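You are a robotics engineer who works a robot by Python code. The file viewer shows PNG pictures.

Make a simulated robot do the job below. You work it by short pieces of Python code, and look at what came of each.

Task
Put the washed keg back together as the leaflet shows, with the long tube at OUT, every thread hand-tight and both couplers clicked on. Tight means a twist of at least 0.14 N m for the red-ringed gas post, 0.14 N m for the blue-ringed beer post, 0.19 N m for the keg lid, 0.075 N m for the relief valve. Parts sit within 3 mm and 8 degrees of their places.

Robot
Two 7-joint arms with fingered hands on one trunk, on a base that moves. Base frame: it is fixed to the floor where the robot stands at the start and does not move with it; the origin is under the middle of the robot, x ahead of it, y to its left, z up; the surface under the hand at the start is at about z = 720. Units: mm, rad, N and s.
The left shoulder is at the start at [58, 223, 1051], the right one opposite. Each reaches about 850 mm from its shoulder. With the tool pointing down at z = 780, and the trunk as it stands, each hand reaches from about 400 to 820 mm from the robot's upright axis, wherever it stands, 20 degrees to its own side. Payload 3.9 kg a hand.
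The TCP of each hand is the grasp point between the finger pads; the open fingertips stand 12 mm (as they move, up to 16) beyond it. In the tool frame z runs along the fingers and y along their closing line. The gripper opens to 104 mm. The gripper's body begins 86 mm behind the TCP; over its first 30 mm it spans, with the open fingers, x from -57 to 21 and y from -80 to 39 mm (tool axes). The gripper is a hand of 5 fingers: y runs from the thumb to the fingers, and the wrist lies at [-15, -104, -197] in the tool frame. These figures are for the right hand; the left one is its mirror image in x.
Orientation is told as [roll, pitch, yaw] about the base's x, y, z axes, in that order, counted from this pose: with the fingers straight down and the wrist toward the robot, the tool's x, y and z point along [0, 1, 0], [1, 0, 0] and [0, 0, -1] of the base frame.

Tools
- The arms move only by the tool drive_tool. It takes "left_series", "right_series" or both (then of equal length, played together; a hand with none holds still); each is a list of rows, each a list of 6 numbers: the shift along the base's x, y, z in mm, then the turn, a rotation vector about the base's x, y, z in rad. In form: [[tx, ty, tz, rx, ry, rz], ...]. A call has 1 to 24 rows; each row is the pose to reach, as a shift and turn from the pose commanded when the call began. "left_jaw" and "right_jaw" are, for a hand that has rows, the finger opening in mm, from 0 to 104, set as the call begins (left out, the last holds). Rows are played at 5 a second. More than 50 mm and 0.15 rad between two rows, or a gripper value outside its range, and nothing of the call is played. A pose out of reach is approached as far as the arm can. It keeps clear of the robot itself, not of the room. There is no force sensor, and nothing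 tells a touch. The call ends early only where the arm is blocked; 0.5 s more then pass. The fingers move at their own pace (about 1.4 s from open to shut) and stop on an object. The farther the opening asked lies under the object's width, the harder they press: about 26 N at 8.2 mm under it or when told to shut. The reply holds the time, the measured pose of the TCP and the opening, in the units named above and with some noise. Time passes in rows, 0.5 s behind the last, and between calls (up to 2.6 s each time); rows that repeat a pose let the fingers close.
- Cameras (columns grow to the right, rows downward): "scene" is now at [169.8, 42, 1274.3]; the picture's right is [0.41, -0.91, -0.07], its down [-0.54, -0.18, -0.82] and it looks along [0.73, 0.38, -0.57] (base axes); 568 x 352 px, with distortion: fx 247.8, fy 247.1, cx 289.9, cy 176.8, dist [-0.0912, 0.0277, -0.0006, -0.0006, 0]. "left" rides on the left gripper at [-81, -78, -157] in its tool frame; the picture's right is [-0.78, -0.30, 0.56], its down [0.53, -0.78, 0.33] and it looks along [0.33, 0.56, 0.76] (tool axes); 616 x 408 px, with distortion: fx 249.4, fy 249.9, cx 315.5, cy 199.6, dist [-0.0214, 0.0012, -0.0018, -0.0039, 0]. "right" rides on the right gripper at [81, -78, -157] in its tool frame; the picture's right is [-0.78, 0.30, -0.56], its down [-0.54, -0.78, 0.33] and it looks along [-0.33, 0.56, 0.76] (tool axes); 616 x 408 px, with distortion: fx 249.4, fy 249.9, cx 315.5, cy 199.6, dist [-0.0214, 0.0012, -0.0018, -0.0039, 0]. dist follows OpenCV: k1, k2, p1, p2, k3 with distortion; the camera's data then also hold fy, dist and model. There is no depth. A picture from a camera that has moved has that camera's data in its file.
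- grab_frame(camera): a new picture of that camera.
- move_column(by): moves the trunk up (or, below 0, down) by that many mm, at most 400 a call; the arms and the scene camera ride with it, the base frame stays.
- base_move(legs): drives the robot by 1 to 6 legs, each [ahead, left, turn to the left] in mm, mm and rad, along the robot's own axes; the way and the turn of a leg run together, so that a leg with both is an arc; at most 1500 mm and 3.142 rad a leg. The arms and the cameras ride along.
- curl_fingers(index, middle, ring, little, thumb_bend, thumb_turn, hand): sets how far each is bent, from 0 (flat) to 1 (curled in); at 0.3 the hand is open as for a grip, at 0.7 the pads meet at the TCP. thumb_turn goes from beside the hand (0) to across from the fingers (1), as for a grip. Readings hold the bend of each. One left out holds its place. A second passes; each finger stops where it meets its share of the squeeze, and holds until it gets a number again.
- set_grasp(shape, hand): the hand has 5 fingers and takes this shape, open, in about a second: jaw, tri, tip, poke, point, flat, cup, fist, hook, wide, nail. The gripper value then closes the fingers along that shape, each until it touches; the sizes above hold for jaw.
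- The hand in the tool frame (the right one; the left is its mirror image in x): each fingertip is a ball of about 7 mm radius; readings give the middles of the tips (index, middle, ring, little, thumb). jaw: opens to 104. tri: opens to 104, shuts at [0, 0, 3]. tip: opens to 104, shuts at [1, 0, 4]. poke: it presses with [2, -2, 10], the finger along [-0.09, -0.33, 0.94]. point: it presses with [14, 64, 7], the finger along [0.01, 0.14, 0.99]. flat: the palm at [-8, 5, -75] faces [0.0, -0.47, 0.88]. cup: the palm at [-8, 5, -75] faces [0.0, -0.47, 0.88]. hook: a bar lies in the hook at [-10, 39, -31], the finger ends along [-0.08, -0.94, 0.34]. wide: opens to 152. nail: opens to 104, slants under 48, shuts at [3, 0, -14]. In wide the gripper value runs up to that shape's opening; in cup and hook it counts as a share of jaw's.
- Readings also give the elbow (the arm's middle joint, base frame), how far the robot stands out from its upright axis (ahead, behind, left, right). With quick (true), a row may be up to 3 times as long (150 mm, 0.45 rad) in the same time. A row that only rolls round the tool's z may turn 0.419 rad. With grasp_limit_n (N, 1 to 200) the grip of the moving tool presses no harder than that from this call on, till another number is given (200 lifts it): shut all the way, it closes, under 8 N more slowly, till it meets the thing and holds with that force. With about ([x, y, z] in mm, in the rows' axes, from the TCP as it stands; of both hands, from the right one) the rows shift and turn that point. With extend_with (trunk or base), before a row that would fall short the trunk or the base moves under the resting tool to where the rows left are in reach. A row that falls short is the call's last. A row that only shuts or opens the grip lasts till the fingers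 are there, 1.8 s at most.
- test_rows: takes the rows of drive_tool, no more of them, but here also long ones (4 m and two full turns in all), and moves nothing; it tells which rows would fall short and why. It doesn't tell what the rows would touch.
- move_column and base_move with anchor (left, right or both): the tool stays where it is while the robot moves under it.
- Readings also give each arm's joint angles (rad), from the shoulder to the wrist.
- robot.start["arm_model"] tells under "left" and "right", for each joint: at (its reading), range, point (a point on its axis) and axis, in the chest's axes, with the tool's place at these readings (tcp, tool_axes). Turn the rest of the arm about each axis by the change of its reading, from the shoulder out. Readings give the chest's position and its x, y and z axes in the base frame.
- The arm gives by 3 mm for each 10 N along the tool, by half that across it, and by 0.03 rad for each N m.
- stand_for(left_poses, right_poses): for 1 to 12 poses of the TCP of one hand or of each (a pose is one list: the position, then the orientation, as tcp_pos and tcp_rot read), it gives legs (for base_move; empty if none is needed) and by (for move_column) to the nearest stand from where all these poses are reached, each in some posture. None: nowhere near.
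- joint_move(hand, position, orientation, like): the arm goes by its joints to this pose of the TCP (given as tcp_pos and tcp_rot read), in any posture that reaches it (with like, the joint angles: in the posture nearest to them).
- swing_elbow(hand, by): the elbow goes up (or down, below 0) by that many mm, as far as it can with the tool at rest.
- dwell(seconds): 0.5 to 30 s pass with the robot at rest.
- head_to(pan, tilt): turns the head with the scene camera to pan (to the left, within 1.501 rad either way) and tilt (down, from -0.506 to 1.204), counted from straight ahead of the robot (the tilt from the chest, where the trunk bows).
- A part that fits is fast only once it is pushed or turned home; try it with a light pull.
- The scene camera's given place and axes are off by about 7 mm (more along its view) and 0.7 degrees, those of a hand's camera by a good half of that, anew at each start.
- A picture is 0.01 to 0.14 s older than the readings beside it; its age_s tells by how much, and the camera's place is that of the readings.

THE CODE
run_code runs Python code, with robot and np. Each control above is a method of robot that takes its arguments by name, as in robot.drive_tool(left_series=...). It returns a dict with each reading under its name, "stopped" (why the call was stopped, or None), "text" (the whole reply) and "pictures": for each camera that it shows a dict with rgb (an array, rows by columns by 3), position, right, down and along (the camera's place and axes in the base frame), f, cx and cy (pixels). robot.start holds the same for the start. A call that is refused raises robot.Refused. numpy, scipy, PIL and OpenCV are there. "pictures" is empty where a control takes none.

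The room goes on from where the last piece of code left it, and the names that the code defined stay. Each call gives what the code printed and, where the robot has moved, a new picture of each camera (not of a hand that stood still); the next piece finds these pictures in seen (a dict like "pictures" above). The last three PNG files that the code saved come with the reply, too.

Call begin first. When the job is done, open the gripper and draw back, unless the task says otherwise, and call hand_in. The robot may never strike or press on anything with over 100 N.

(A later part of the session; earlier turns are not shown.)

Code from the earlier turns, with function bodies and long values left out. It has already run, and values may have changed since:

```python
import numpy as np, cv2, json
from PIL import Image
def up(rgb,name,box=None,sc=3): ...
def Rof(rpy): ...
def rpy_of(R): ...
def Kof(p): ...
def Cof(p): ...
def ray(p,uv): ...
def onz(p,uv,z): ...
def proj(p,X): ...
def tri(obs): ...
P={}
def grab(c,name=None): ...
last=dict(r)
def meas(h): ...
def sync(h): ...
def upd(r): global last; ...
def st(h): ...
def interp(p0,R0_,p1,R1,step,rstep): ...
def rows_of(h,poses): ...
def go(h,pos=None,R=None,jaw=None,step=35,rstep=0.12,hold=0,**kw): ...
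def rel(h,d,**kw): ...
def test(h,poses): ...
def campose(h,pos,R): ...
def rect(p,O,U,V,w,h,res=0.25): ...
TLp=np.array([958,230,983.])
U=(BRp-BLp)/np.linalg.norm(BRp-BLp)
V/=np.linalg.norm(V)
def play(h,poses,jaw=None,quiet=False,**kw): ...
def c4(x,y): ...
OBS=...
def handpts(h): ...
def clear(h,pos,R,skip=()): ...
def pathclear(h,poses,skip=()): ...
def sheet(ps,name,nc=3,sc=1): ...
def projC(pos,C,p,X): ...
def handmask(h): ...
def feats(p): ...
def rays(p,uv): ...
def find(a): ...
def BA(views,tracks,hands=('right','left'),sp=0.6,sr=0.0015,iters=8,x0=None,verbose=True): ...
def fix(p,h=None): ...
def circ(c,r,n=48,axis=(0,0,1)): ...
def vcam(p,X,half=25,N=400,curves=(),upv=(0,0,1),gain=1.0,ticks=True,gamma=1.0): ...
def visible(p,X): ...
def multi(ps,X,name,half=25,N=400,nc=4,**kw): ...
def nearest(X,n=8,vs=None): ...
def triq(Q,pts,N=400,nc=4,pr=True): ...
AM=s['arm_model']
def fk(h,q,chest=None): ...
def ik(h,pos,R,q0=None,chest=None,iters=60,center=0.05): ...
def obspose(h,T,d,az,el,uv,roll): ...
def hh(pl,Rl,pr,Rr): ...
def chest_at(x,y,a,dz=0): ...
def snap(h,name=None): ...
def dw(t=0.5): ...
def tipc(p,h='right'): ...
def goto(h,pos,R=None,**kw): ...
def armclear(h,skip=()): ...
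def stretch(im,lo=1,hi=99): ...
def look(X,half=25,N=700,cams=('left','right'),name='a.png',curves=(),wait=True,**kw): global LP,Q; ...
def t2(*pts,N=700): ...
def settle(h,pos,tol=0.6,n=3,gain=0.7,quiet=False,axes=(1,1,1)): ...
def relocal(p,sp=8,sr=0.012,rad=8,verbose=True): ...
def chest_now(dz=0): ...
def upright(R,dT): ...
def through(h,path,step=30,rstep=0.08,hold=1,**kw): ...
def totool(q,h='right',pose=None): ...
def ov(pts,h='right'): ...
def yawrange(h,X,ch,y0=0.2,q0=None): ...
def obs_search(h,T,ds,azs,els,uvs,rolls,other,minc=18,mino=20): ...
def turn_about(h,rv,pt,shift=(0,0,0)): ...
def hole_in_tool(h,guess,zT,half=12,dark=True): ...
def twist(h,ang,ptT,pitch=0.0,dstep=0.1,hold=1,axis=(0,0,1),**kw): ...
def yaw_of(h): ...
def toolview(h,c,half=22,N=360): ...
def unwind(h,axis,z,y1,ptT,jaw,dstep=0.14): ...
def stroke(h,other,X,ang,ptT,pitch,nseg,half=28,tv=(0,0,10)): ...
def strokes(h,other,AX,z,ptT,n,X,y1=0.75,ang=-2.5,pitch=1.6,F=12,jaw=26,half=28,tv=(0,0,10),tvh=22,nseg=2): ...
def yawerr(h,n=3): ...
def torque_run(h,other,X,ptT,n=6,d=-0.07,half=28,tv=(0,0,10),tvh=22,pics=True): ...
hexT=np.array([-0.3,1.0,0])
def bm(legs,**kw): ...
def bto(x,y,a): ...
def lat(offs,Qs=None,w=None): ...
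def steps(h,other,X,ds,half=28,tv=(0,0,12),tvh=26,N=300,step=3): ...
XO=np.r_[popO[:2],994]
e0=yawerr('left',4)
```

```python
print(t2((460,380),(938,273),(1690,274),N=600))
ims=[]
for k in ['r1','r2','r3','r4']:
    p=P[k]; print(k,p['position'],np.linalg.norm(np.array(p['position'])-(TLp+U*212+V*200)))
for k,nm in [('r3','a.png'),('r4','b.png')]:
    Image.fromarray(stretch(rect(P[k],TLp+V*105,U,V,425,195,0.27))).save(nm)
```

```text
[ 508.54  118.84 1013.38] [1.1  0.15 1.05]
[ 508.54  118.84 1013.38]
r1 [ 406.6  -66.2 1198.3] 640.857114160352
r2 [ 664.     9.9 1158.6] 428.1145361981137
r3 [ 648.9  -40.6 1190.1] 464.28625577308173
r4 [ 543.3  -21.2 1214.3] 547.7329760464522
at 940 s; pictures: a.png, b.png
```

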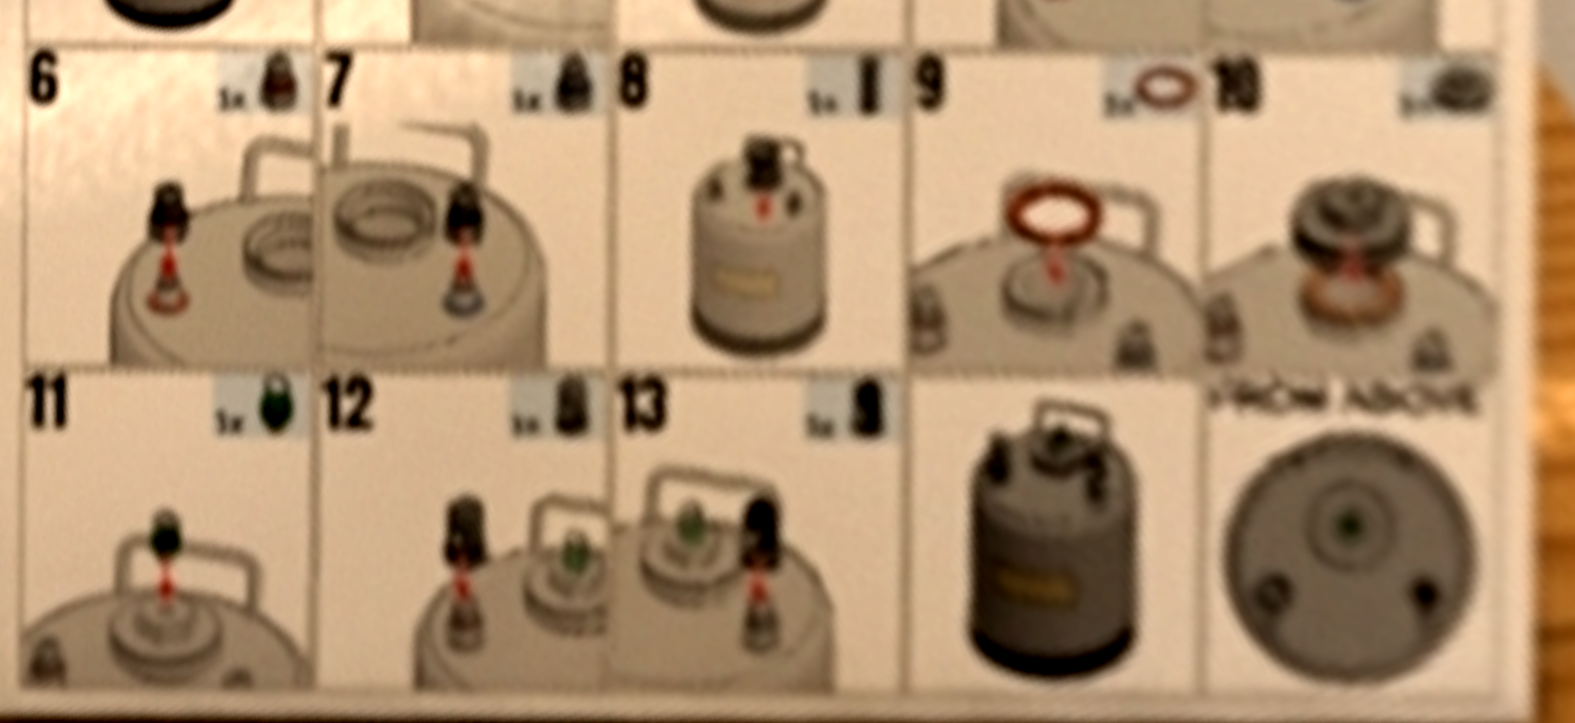

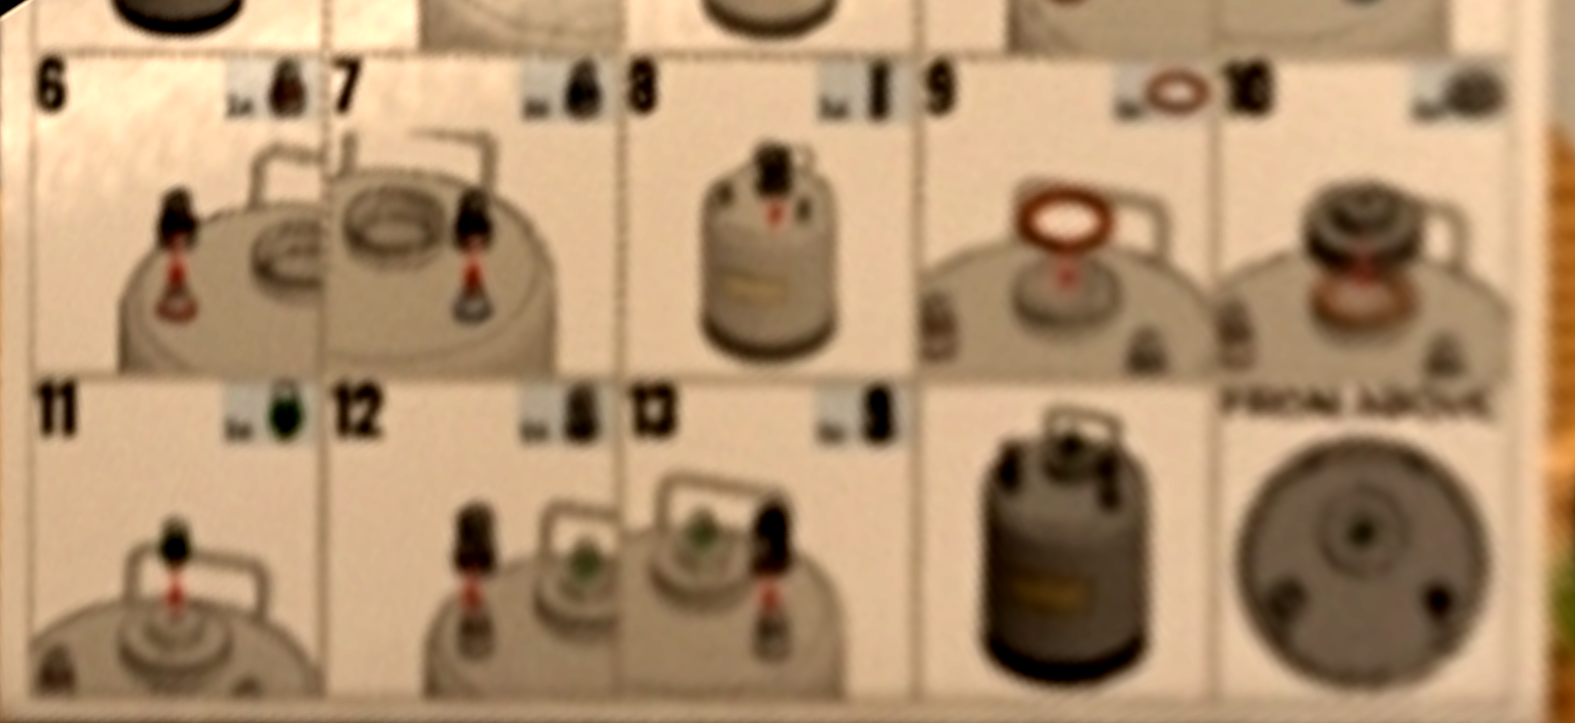

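```python
postOUT=np.array([508.6,118.9,1013.0])
MV=[]
for p_,y_ in [([560,230,1075],0.3),([570,250,1075],-0.5),([530,250,1075],-1.4),([500,230,1075],-1.85)]:
    print(pathclear('left',[(p_,[0,0,y_])]),hh(np.array(p_,float),Rof([0,0,y_]),*meas('right')))
    go('left',p_,[0,0,y_],hold=1); dw(); MV.append(snap('left'))
MV.append(snap('right')); MV.append(snap('scene'))
Q=multi(MV,[540,199,990],'a.png',half=42,N=560,nc=3,curves=[circ([540,199,990],33),circ([540,199,990],24)])
```

```text
[(35.9, 'handle3')] 152.07738498720164
t=941.8 left pos [ 561.   232.  1075.7] rpy [-0.002, -0.003, 0.298] gap 39.8 err [1.  2.  0.7] [-0.001, -0.003, -0.002] q [2.56, 0.39, -2.06, 1.87, 1.67, -1.31, 1.64] 
[(40.1, 'handle2')] 215.25432236225765
t=944.3 left pos [ 572.8  251.6 1075.7] rpy [0.001, 0.002, -0.502] gap 39.8 err [2.8 1.6 0.7] [0.002, 0.001, -0.002] q [2.4, 0.7, -1.93, 1.87, 1.74, -1.02, 0.67] 
[(39.0, 'handle2')] 193.70317640538192
t=946.9 left pos [ 530.9  251.  1074.4] rpy [0.001, -0.002, -1.4] gap 39.8 err [ 0.9  1.  -0.6] [-0.002, -0.001, 0.0] q [2.13, 0.78, -1.64, 1.73, 2.2, -1.17, -0.46] 
[(55.8, 'handle2')] 174.43055913080832
t=948.6 left pos [ 501.7  230.8 1075.7] rpy [0.0, 0.001, -1.85] gap 39.8 err [1.7 0.8 0.7] [0.001, -0.0, 0.0] q [2.06, 0.68, -1.55, 1.65, 2.37, -1.36, -0.83]
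at 949 s; pictures: scene, left, a.png
```

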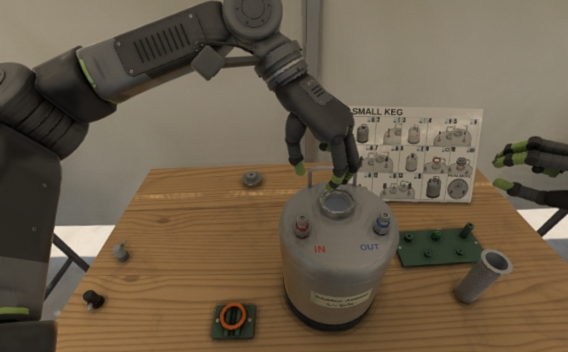

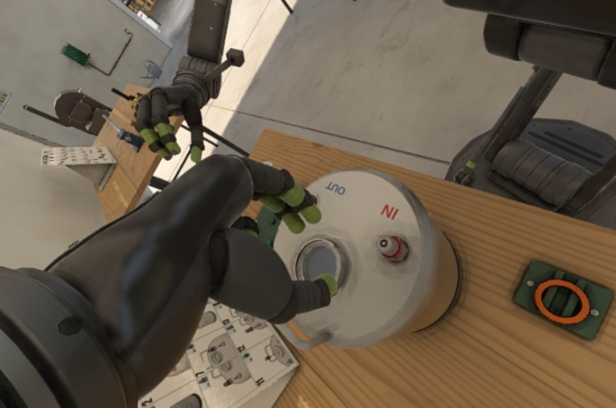

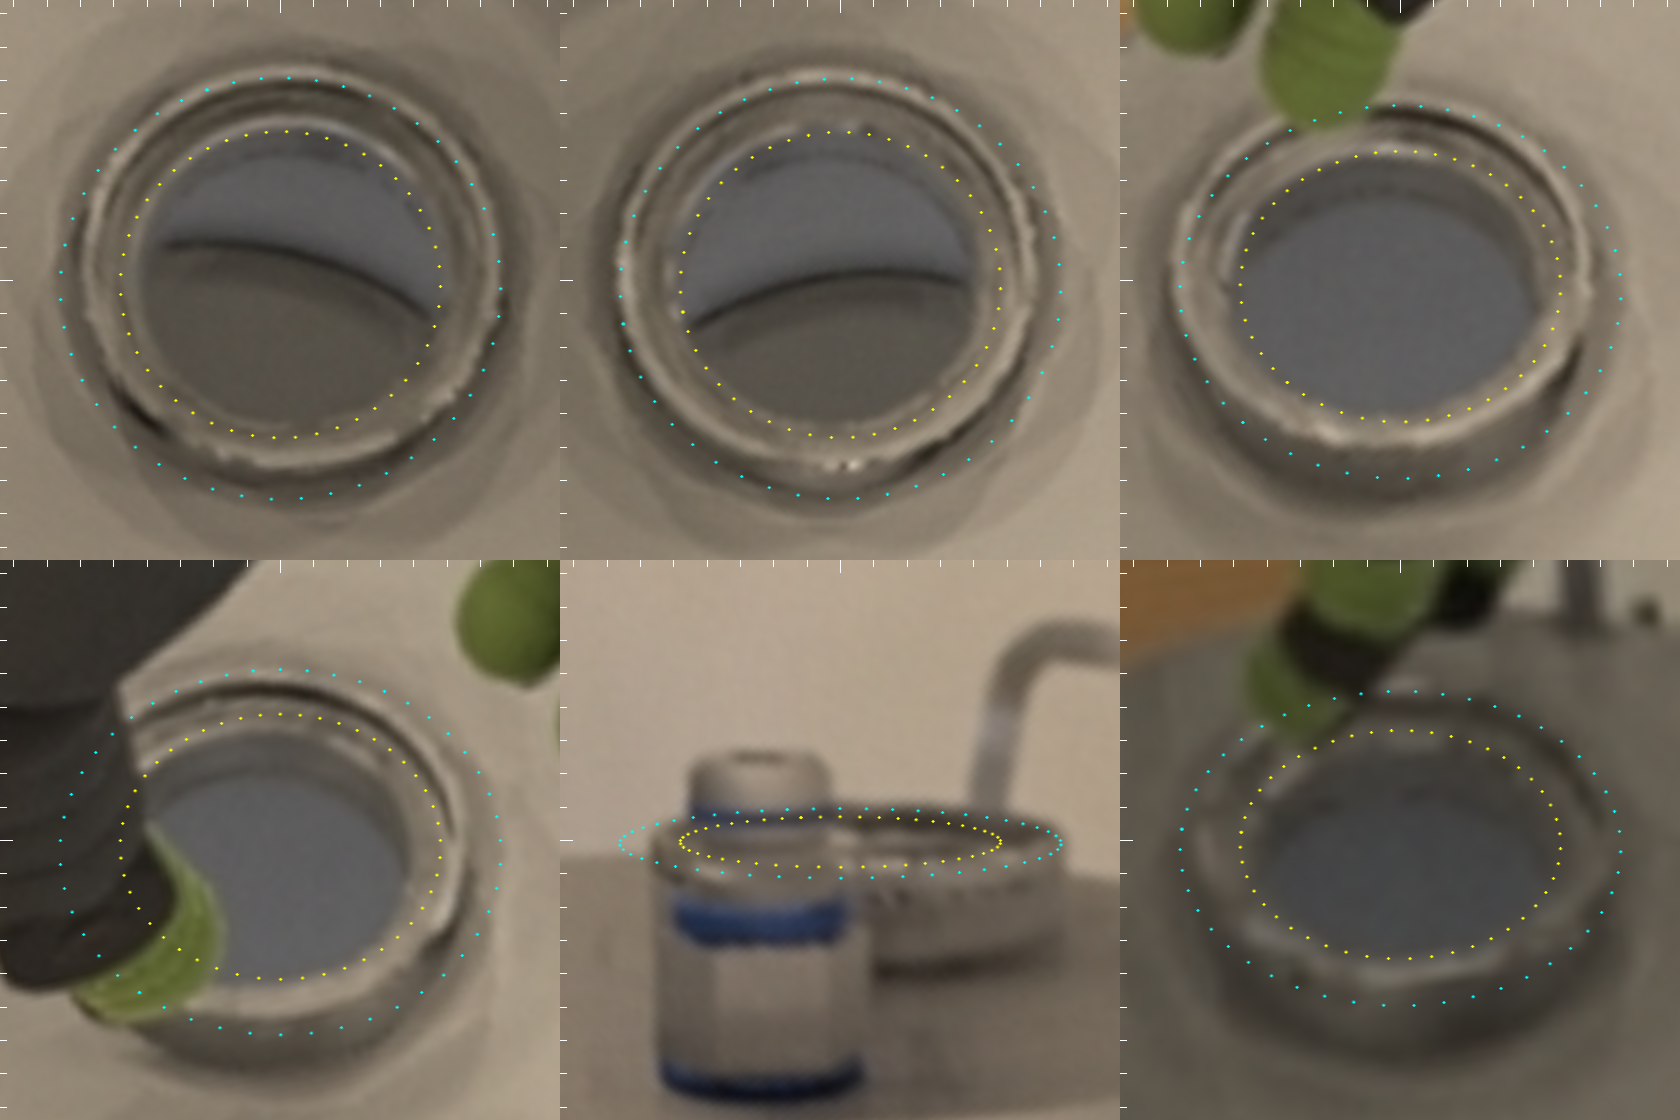

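```python
mouth=triq(Q,[(293,268),(826,270),(1380,274),(860,838),(1405,842)],N=560,nc=3)
o=[vcam(p,mouth,38,560,curves=[circ(mouth,31.3),circ(mouth,28.7),circ(mouth-[0,0,4.5],23),circ(mouth-[0,0,16],31.3)]) for p in MV]
sheet([stretch(a) for a,b in o],'a.png',3)
o=[vcam(p,[576,-130.5,810],85,560,curves=[circ([576,-130.5,872],28.25),circ([576,-130.5,720],21)]) for p in [P['r1'],P['r4'],MV[5]]]
sheet([stretch(a) for a,b in o],'b.png',3)
```

```text
[542.59 199.82 989.14] [0.51 0.92 0.67 1.17 2.1 ]
at 949 s; pictures: a.png, b.png
```

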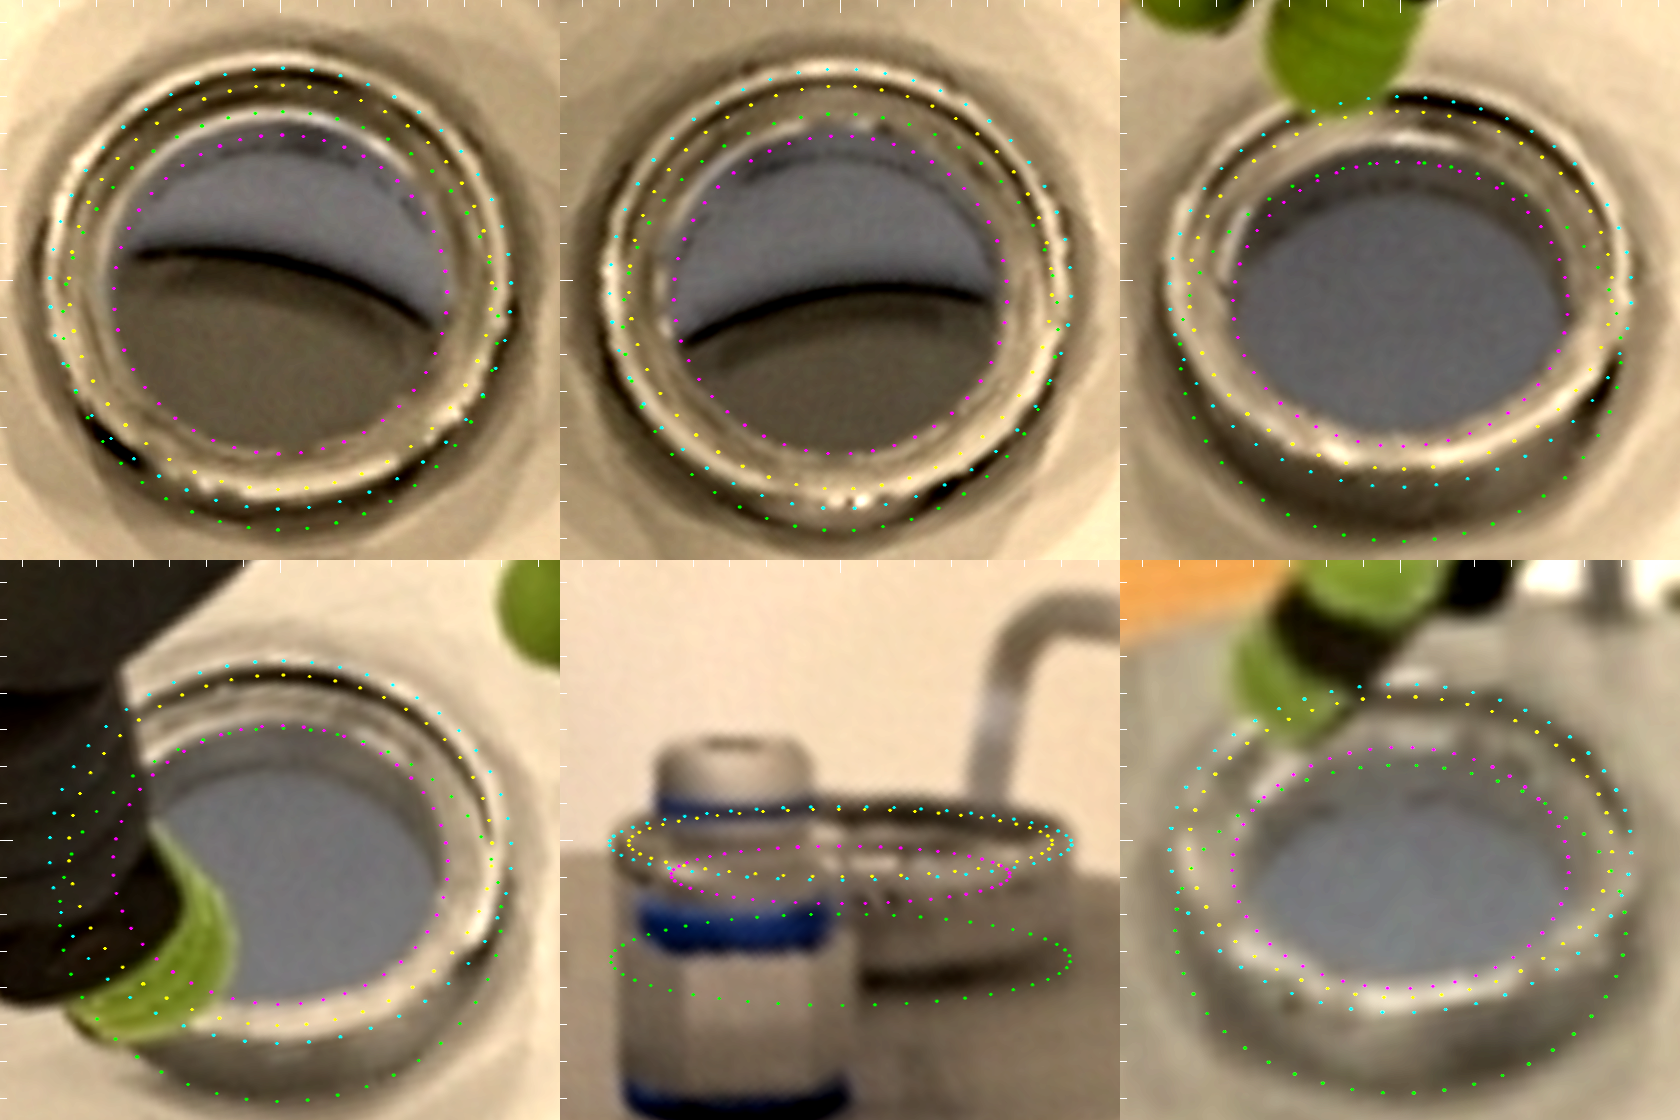

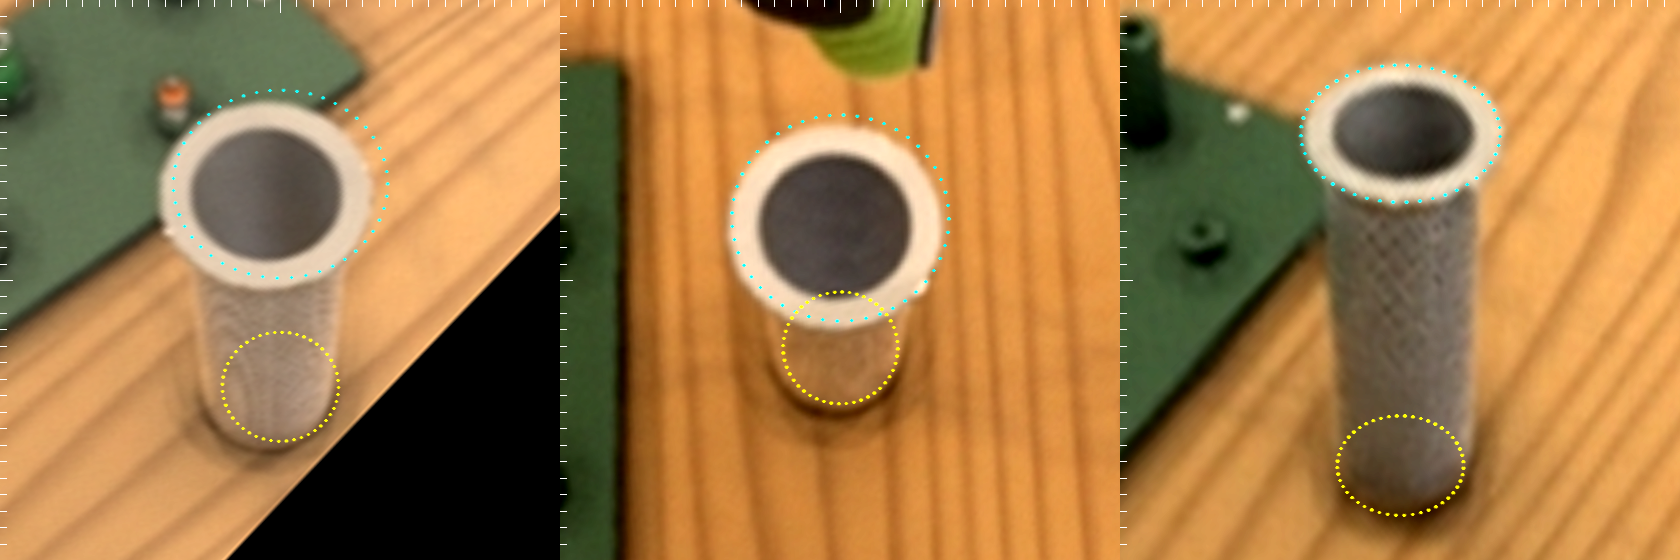

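```python
mouth=np.array([542.6,199.8,990.])
for y in (0,0.4,0.8,1.2):
    print(y,[ (round(ik('right',P_,[0,0,y],q0=[1.9,0.8,-1.7,1.9,-1.7,-1.0,-1.0])[1]),round(float(ik('right',P_,[0,0,y],q0=[1.9,0.8,-1.7,1.9,-1.7,-1.0,-1.0])[2]),2)) for P_ in ([576,-130,875],[576,-130,1000],[560,0,1170],[542,200,1170],[542,200,1000])])
print(last['right_joint angles'],AM['right']['range'])
oth=[(np.r_[mouth[:2],z_],Rof([0,0,y_])) for z_ in (1000,1080,1160) for y_ in (0.4,0.8)]
ov=obs_search('left',mouth+[0,0,5],[200,240],[1.75,2.0],[0.25],[(430,130),(450,250),(380,80)],[-0.6,0,0.6],oth,minc=20,mino=35)
```

```text
0 [(968, 0.0), (648, 0.0), (480, 0.0), (323, 0.0), (207, 0.0)]
0.4 [(835, 0.0), (594, 0.0), (378, 0.0), (211, 0.0), (127, 0.0)]
0.8 [(689, 0.0), (537, 0.0), (282, 0.0), (86, 0.0), (86, 0.0)]
1.2 [(477, 0.0), (462, 0.0), (223, 0.0), (16, 0.0), (41, 0.0)]
[2.026, 1.25, -2.14, 1.792, -2.419, -0.827, -2.351] [[-1.15192, 2.96706], [-0.40143, 2.56563], [-2.56563, 2.56563], [0.03491, 2.51327], [-2.86234, 2.86234], [-2.00713, 2.00713], [-3.00197, 3.00197]]
0 240 1.75 0.25 (430, 130) -0.6 [596.78 310.21 935.51] [-0.62 -0.48 -0.72] (20.7, 'handle1') 43 [ 0.78  0.78 -0.43  1.62  1.93 -1.08 -0.36] 0.89 [285.6  600.38 923.4 ]
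at 949 s; pictures: none, as the robot has not moved
```

```python
q0=[2.3,0.6,-1.9,2.0,1.5,-1.1,1.0]
for y in (0,0.4,0.8,1.2):
    print(y,[ (round(ik('right',P_,[0,0,y],q0=q0)[1]),round(float(ik('right',P_,[0,0,y],q0=q0)[2]),2)) for P_ in ([576,-130,875],[576,-130,1000],[560,0,1170],[542,200,1170],[542,200,1000])])
pth=[([540,-120,1070],[0.5,-0.9,0.1]),([540,-140,1060],[0,0,0.3])]
print(pathclear('right',pth)); test('right',pth)
ov=obs_search('left',mouth+[0,0,5],[200,250],[1.8,2.1],[0.25,0.4],[(430,130),(450,250),(300,100),(480,330)],[-0.9,-0.3,0.3,0.9],oth,minc=25,mino=35)
```

```text
0 [(0, 0.45), (0, 0.5), (0, 0.39), (0, 0.41), (0, 0.53)]
0.4 [(0, 0.54), (0, 0.59), (0, 0.48), (0, 0.52), (0, 0.64)]
0.8 [(0, 0.69), (0, 0.74), (0, 0.51), (0, 0.59), (0, 0.68)]
1.2 [(0, 0.79), (0, 0.58), (0, 0.44), (0, 0.57), (0, 0.79)]
[(134.7, 'filter'), (145.6, 'filter')]
every row is in reach
right fingertips at the last pose, as now bent (base frame): [[557.0, -124.0, 1056.0], [563.0, -142.0, 1056.0], [541.0, -165.0, 1116.0], [543.0, -176.0, 1122.0], [520.0, -146.0, 1057.0]]
0 250 1.8 0.25 (430, 130) -0.3 [610.87 320.91 962.44] [-0.33 -0.64 -0.9 ] (27.3, 'handle1') 43 [ 0.8   0.8  -0.39  1.65  1.92 -1.05 -0.59] 0.86 [286.96 603.63 929.01]
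1 250 1.8 0.4 (430, 130) -0.3 [610.03 324.53 978.11] [-0.26 -0.5  -0.94] (27.1, 'handle1') 43 [ 1.03  0.92 -0.65  1.67  1.94 -1.02 -0.49] 0.85 [298.63 628.33 985.54]
at 949 s; pictures: scene
```

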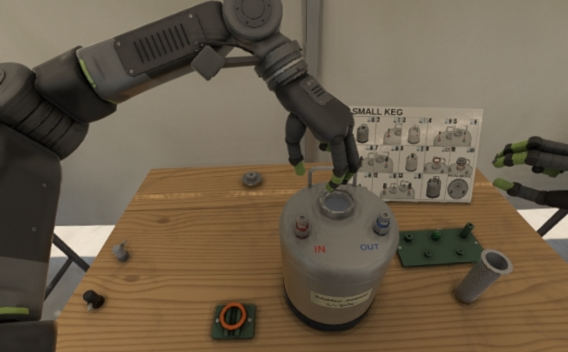

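```python
posLM,RLM=ov[1]; posLM=posLM+[-4,12,8]
pl_=[([560,370,1080],[0,-0.2,-1.2]),(posLM+[0,25,20],RLM),(posLM,RLM)]
print(pathclear('left',pl_)); r=test('left',pl_)
if 'every row' in r['text']: through('left',pl_)
through('right',pth)
go('right',[576,-130.5,950],[0,0,0.5],jaw=80,hold=3,grasp_limit_n=8); dw()
print(last['right_fingertips'])
look([576,-130.5,872],45,560,cams=('right','scene'),curves=[circ([576,-130.5,872],28.25)])
```

```text
[(53.3, 'handle1'), (45.0, 'handle1'), (29.4, 'handle1')]
every row is in reach
left fingertips at the last pose, as now bent (base frame): [[614.0, 313.0, 997.0], [629.0, 321.0, 993.0], [621.0, 384.0, 1023.0], [630.0, 393.0, 1026.0], [593.0, 356.0, 970.0]]
t=953.6 left pos [607.7 339.6 986.1] rpy [-0.261, -0.496, -0.944] gap 39.6 err [ 1.67  3.07 -0.01] [0.0, 0.003, -0.004] q [1.7, 1.12, -1.59, 1.66, 2.52, -0.73, -0.83] 
t=959.8 right pos [ 540.1 -139.9 1059.7] rpy [0.002, 0.006, 0.304] gap 28.3 err [ 0.1  0.1 -0.3] [0.0, 0.006, 0.004] q [2.52, 1.22, -2.03, 1.99, -1.46, 1.19, -2.68] 
t=961.3 right pos [ 575.5 -130.5  949.4] rpy [-0.001, 0.002, 0.5] gap 80.0 err [-0.5  0.  -0.6] [-0.002, 0.001, 0.0] q [2.23, 1.19, -2.08, 1.93, -1.52, 0.88, -2.91] 
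[[8.3, 47.3, 4.6], [-7.8, 46.6, 4.9], [-25.4, -7.3, -55.8], [-36.2, -7.4, -61.9], [0.3, -47.9, 2.6]]
at 962 s; pictures: scene, right, left, a.png
```

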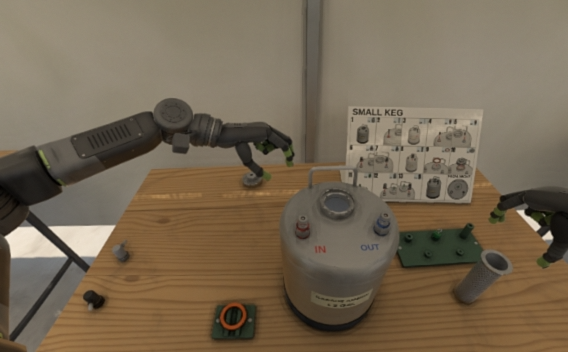

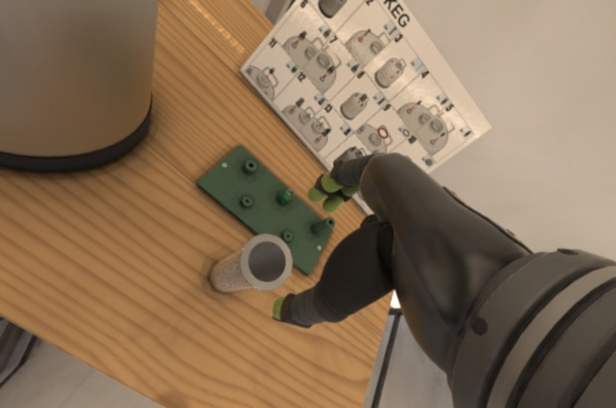

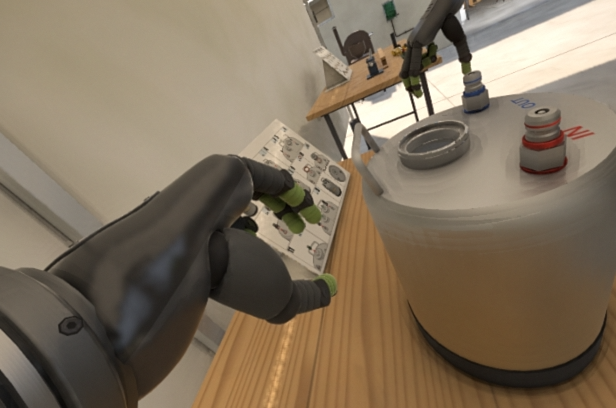

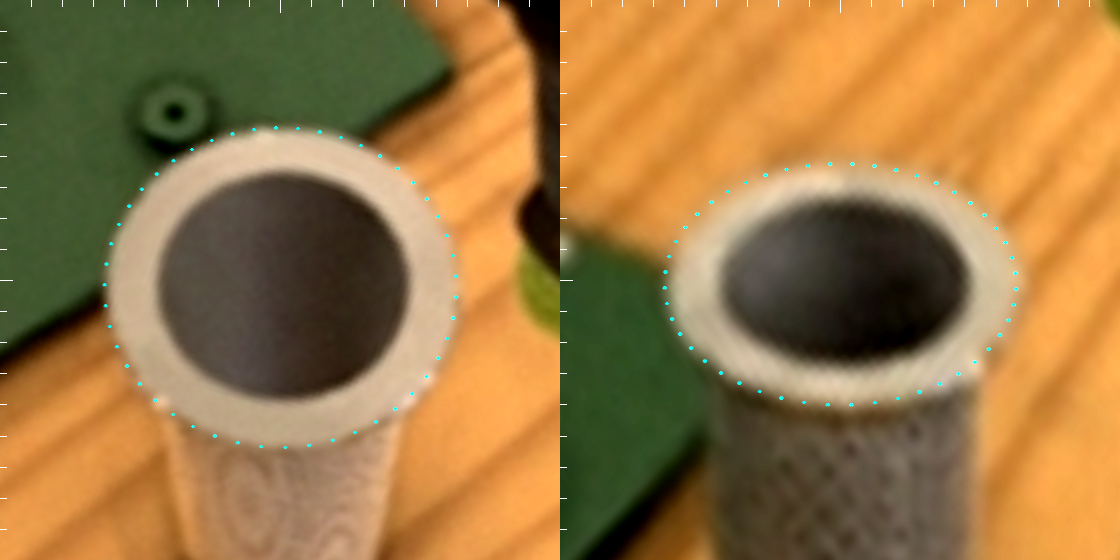

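```python
ftop=t2((284,286),(845,282),N=560); print(onz(Q[0],(284,286),872))
go('right',[500,-230,1130],[0,0,0.3])
q=np.array(last['right_joint angles']); q2=q.copy(); q2[4]+=np.pi; q2[5]*=-1; q2[6]+=np.pi; print(q2, fk('right',q2)[0])
r=upd(robot.joint_move(hand='right',position=[500,-230,1130],orientation=[0,0,0.3],like=q2.tolist())); sync('right'); st('right'); print(r['text'][:300]); st('left')
```

```text
[ 574.85 -130.73  872.16] [0.13 0.13]
[ 574.8  -130.81  872.  ]
t=964.1 right pos [ 499.6 -229.9 1130.8] rpy [0.001, 0.0, 0.301] gap 80.1 err [-0.4  0.1  0.8] [0.001, 0.0, 0.001] q [2.59, 1.37, -1.83, 1.83, -1.35, 1.5, -2.95] 
[ 2.59  1.37 -1.83  1.83  1.79 -1.5   0.2 ] [ 496.91 -230.86 1132.49]
t=970.2 right pos [ 499.2 -229.4 1130.5] rpy [0.001, 0.0, 0.298] gap 80.1 err [0. 0. 0.] [0.0, 0.0, 0.0] q [2.07, 1.37, -1.24, 1.83, 1.71, -1.6, 0.22] 
time_s: 970.2
left_tcp_pos: [607.5, 338.1, 986.3]
left_tcp_rot: [-0.261, -0.496, -0.944]
left_finger_gap: 39.6
left_shape: tri
left_bend: [0.55, 0.55, 0.95, 0.96, 0.55, 1.0]
left_fingertips: [[-8.9, 27.4, 4.3], [8.7, 27.2, 3.5], [24.9, -6.9, -55.0], [36.2, -8.7, -61.8], [-0.4, -27.9, 2.6]]
left_join
t=970.2 left pos [607.5 338.1 986.3] rpy [-0.261, -0.496, -0.944] gap 39.6 err [1.47 1.57 0.19] [0.0, 0.003, -0.004] q [1.7, 1.12, -1.59, 1.66, 2.53, -0.73, -0.83]
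at 970 s; pictures: scene, right
```

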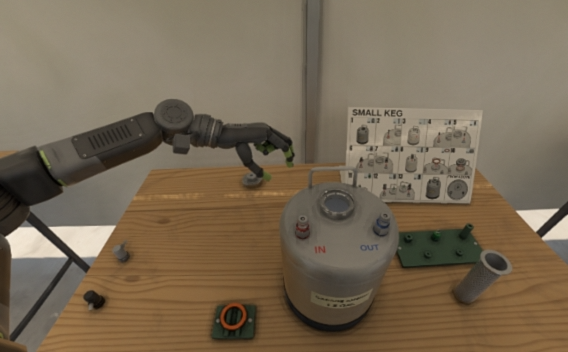

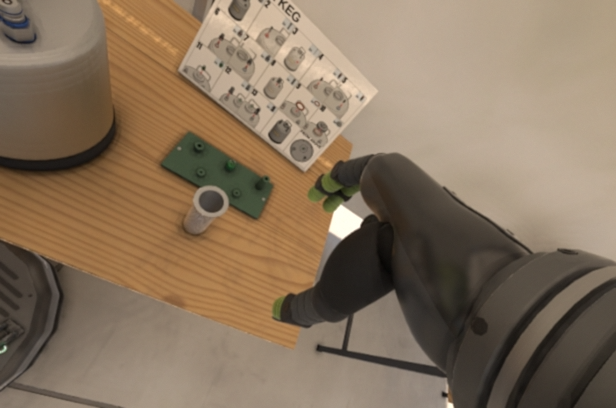

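```python
Rf=Rof([0,0,0.8]); ftop=np.array([574.8,-130.8,872.])
pth=[(ftop+[0,0,100],Rf),(ftop+[0,0,25],Rf)]
r=test('right',pth+[(ftop+[0,0,2],Rf),([575,-130,1000],Rf),([560,-30,1175],[0,0,1.2]),([542,200,1175],[0,0,1.5]),([542,200,1000],[0,0,1.5])])
through('right',pth); settle('right',ftop+[0,0,25]); go('right',jaw=72,hold=2); dw()
def tv2(h,c,half,N,curves=()):
    im,q=toolview(h,c,half,N); im=stretch(im); cols=[(0,255,255),(255,255,0),(255,0,255),(0,255,0)]
    for k,cu in enumerate(curves):
        for x in np.atleast_2d(proj(q,cu)): cv2.circle(im,(int(x[0]*16),int(x[1]*16)),16,cols[k%4],-1,cv2.LINE_AA,4)
    return im,q
zt=meas('right')[0][2]-872
im,q=tv2('right',(0,0,zt),55,700,[circ([0,0,zt],28.25),circ([0,0,zt],20.3)]); Image.fromarray(im).save('a.png'); print(zt,last['right_fingertips'])
```

```text
every row is in reach
right fingertips at the last pose, as now bent (base frame): [[537.0, 247.0, 995.0], [554.0, 246.0, 996.0], [567.0, 191.0, 1056.0], [578.0, 189.0, 1062.0], [540.0, 152.0, 997.0]]
t=972.8 right pos [ 574.2 -131.4  893.7] rpy [-0.002, 0.002, 0.799] gap 80.1 err [-0.6 -0.6 -3.3] [-0.003, -0.0, -0.001] q [1.59, 1.23, -1.47, 1.84, 1.68, -0.96, -0.24] 
settled right [ 575.3 -130.   898.2] res [0.5 0.8 1.2] [-0.004, 0.002, 0.799]
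t=976.0 right pos [ 575.  -129.6  898.1] rpy [-0.004, 0.002, 0.799] gap 72.1 err [ 0.62  0.78 -0.23] [-0.004, -0.001, -0.001] q [1.59, 1.23, -1.46, 1.84, 1.68, -0.97, -0.23] 
26.100000000000023 [[9.2, 42.7, 4.0], [-9.7, 43.1, 4.9], [-24.9, -7.0, -54.9], [-37.5, -8.1, -61.9], [0.2, -44.0, 2.7]]
at 977 s; pictures: scene, right, a.png
```

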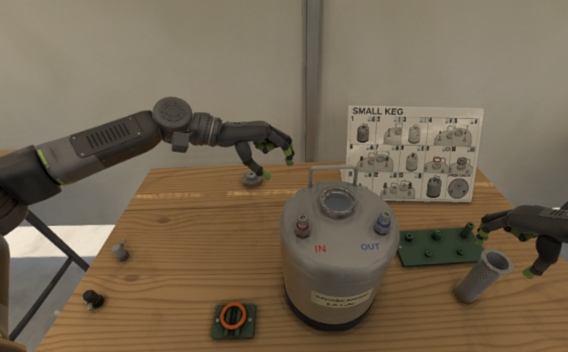

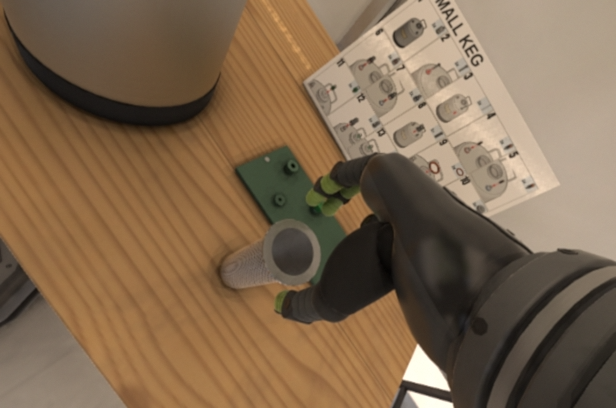

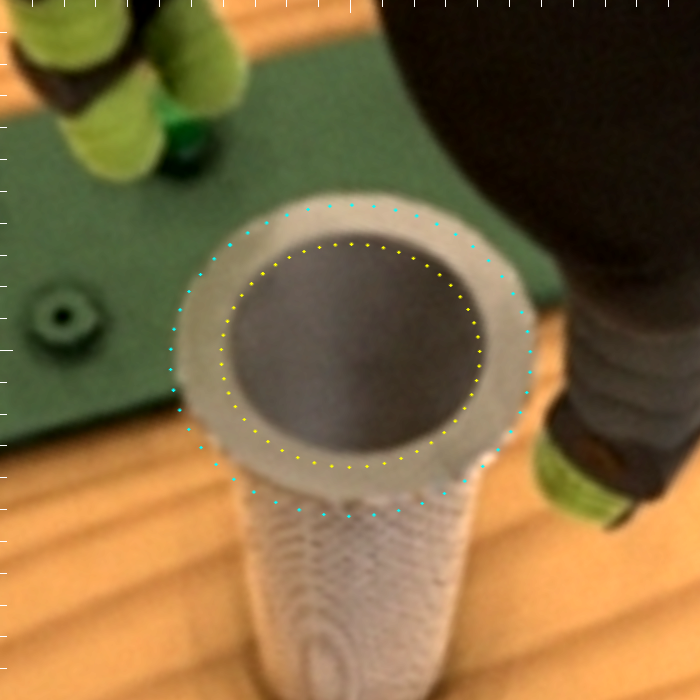

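```python
def darkfit(q,im=None,r0=0.45):
    """centre of the dark bore by ellipse fit"""
    g=cv2.GaussianBlur(q['rgb'].astype(np.float32).sum(2),(0,0),2); N=g.shape[0]; c=np.array([N/2,N/2])
    for it in range(2):
        pts=[]
        for a in np.linspace(0,2*np.pi,60,endpoint=False):
            rr=np.arange(r0*0.6*N/2,r0*1.25*N/2,0.5); xy=c+np.outer(rr,[np.cos(a),np.sin(a)])
            v=cv2.remap(g,xy[None,:,0].astype(np.float32),xy[None,:,1].astype(np.float32),cv2.INTER_LINEAR)[0]
            pts.append(xy[np.argmax(np.gradient(v))])
        el=cv2.fitEllipse(np.array(pts,np.float32)); c=np.array(el[0])
    return c,el
c=onz(q,(358,338),zt); print(c)
tp,Rm=meas('right'); fw=tp+Rm@c; print(fw)
tg=fw[:2]-(Rf@[0,-0.5,0])[:2]
goto('right',np.r_[tg,874],Rf,step=8,hold=1); settle('right',np.r_[tg,874]); dw()
zt=meas('right')[0][2]-872
im,q=tv2('right',(0,0,zt),55,700,[circ([0,-0.5,zt],28.25),circ([0,-0.5,zt],20.3)]); 
im2=stretch(vcam(snap('scene'),ftop,55,700)[0]); sheet([im,im2],'a.png',2); print(zt)
```

```text
[-2.44  0.68 26.1 ]
[ 577.26 -130.93  872.01]
t=977.9 right pos [ 577.6 -131.4  873.6] rpy [0.006, 0.0, 0.801] gap 72.2 err [ 0.61 -0.05 -0.63] [-0.0, 0.003, 0.0] q [1.54, 1.22, -1.48, 1.82, 1.68, -0.92, -0.26] 
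settled right [ 577.8 -131.1  874. ] res [ 0.19 -0.53  0.  ] [0.006, 0.0, 0.799]
2.0
at 979 s; pictures: scene, right, a.png
```

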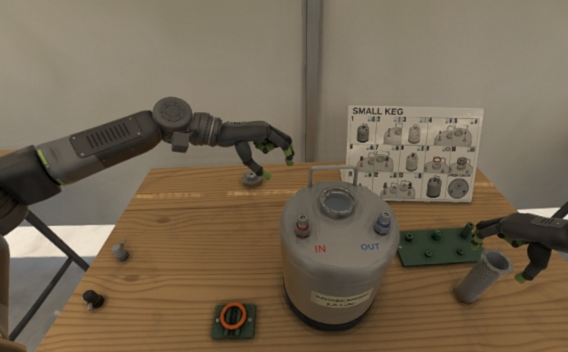

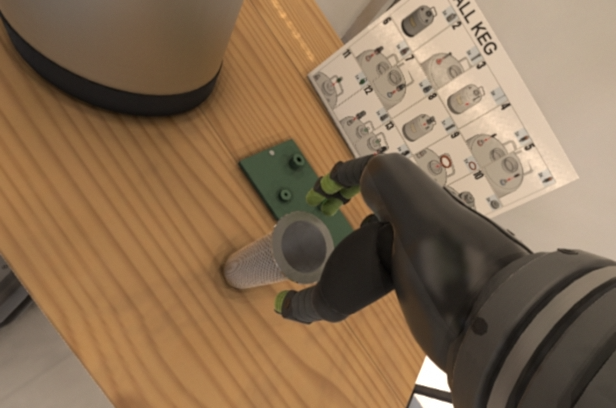

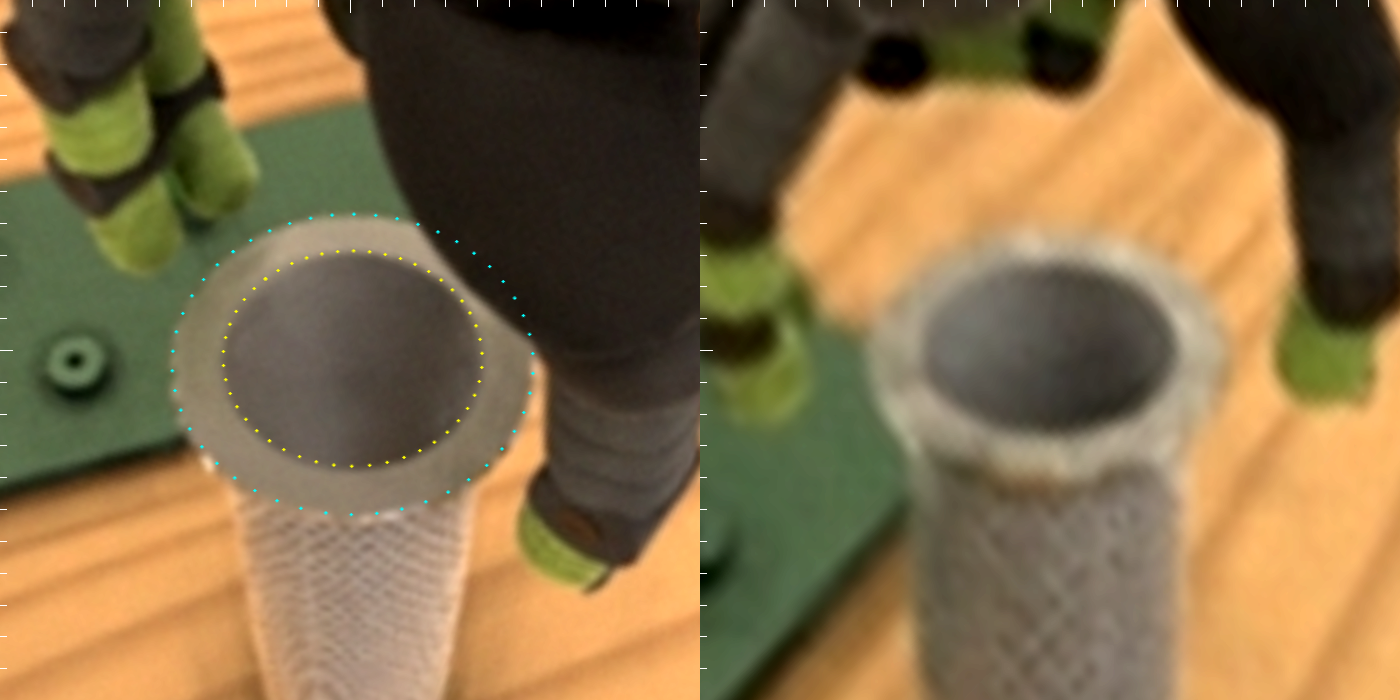

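```python
go('right',jaw=0,hold=10,grasp_limit_n=7); dw(); print(last['right_fingertips'])
cv_=[circ([0,-0.5,2],28.25),circ([0,-0.5,2],20.3),circ([0,-0.5,154],22)]
a0=tv2('right',(0,0,40),70,500,cv_)[0]; b0=stretch(vcam(snap('scene'),ftop-[0,0,50],100,500)[0])
rel('right',[0,0,12],step=4,hold=1); dw(); print(last['right_fingertips'])
a1=tv2('right',(0,0,40),70,500,cv_)[0]; b1=stretch(vcam(snap('scene'),ftop-[0,0,50],100,500)[0])
sheet([a0,a1,b0,b1],'a.png',2)
```

```text
t=982.3 right pos [ 577.8 -131.1  873.7] rpy [0.006, 0.0, 0.801] gap 43.7 err [ 0.8  -0.34 -0.81] [-0.0, 0.003, 0.0] q [1.54, 1.22, -1.48, 1.82, 1.67, -0.92, -0.26] 
[[9.0, 28.3, 3.4], [-8.9, 26.9, 3.0], [-24.6, -4.7, -64.3], [-37.3, -5.4, -69.8], [0.3, -31.6, 2.9]]
t=983.8 right pos [ 577.5 -130.9  886.6] rpy [0.006, 0.0, 0.799] gap 43.8 err [ 0.5  -0.14  0.09] [-0.0, 0.003, -0.002] q [1.58, 1.22, -1.49, 1.82, 1.69, -0.93, -0.25] 
[[9.0, 28.3, 3.4], [-8.9, 26.9, 3.0], [-25.2, -5.9, -66.1], [-37.3, -5.4, -69.8], [1.4, -31.8, 3.3]]
at 984 s; pictures: scene, right, a.png
```

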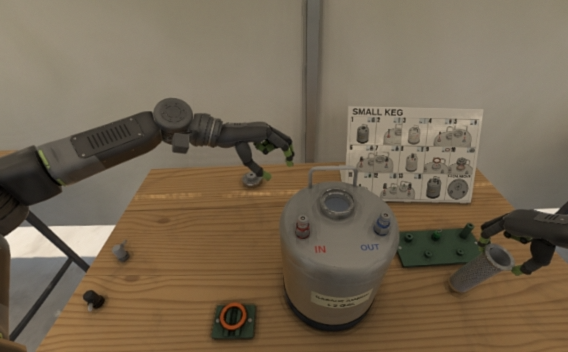

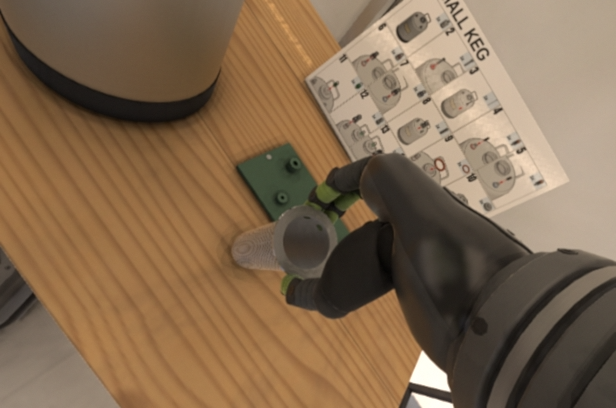

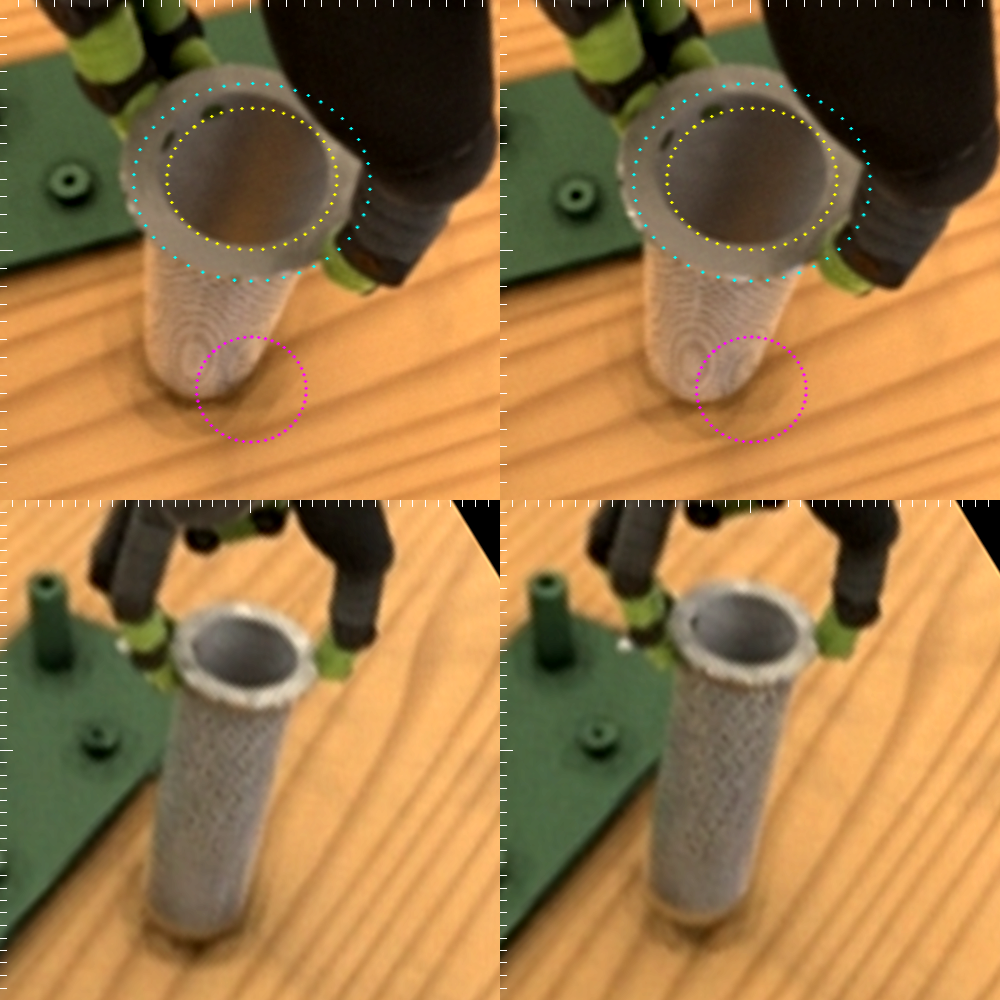

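```python
pR=snap('right'); pS=snap('scene'); pL=snap('left')
X0=ftop+[5,5,-60]
Q=multi([pR,pS],X0,'a.png',half=95,N=760)
sheet([stretch(q['rgb']) for q in Q],'a.png',2)
```

```text
at 984 s; pictures: a.png
```

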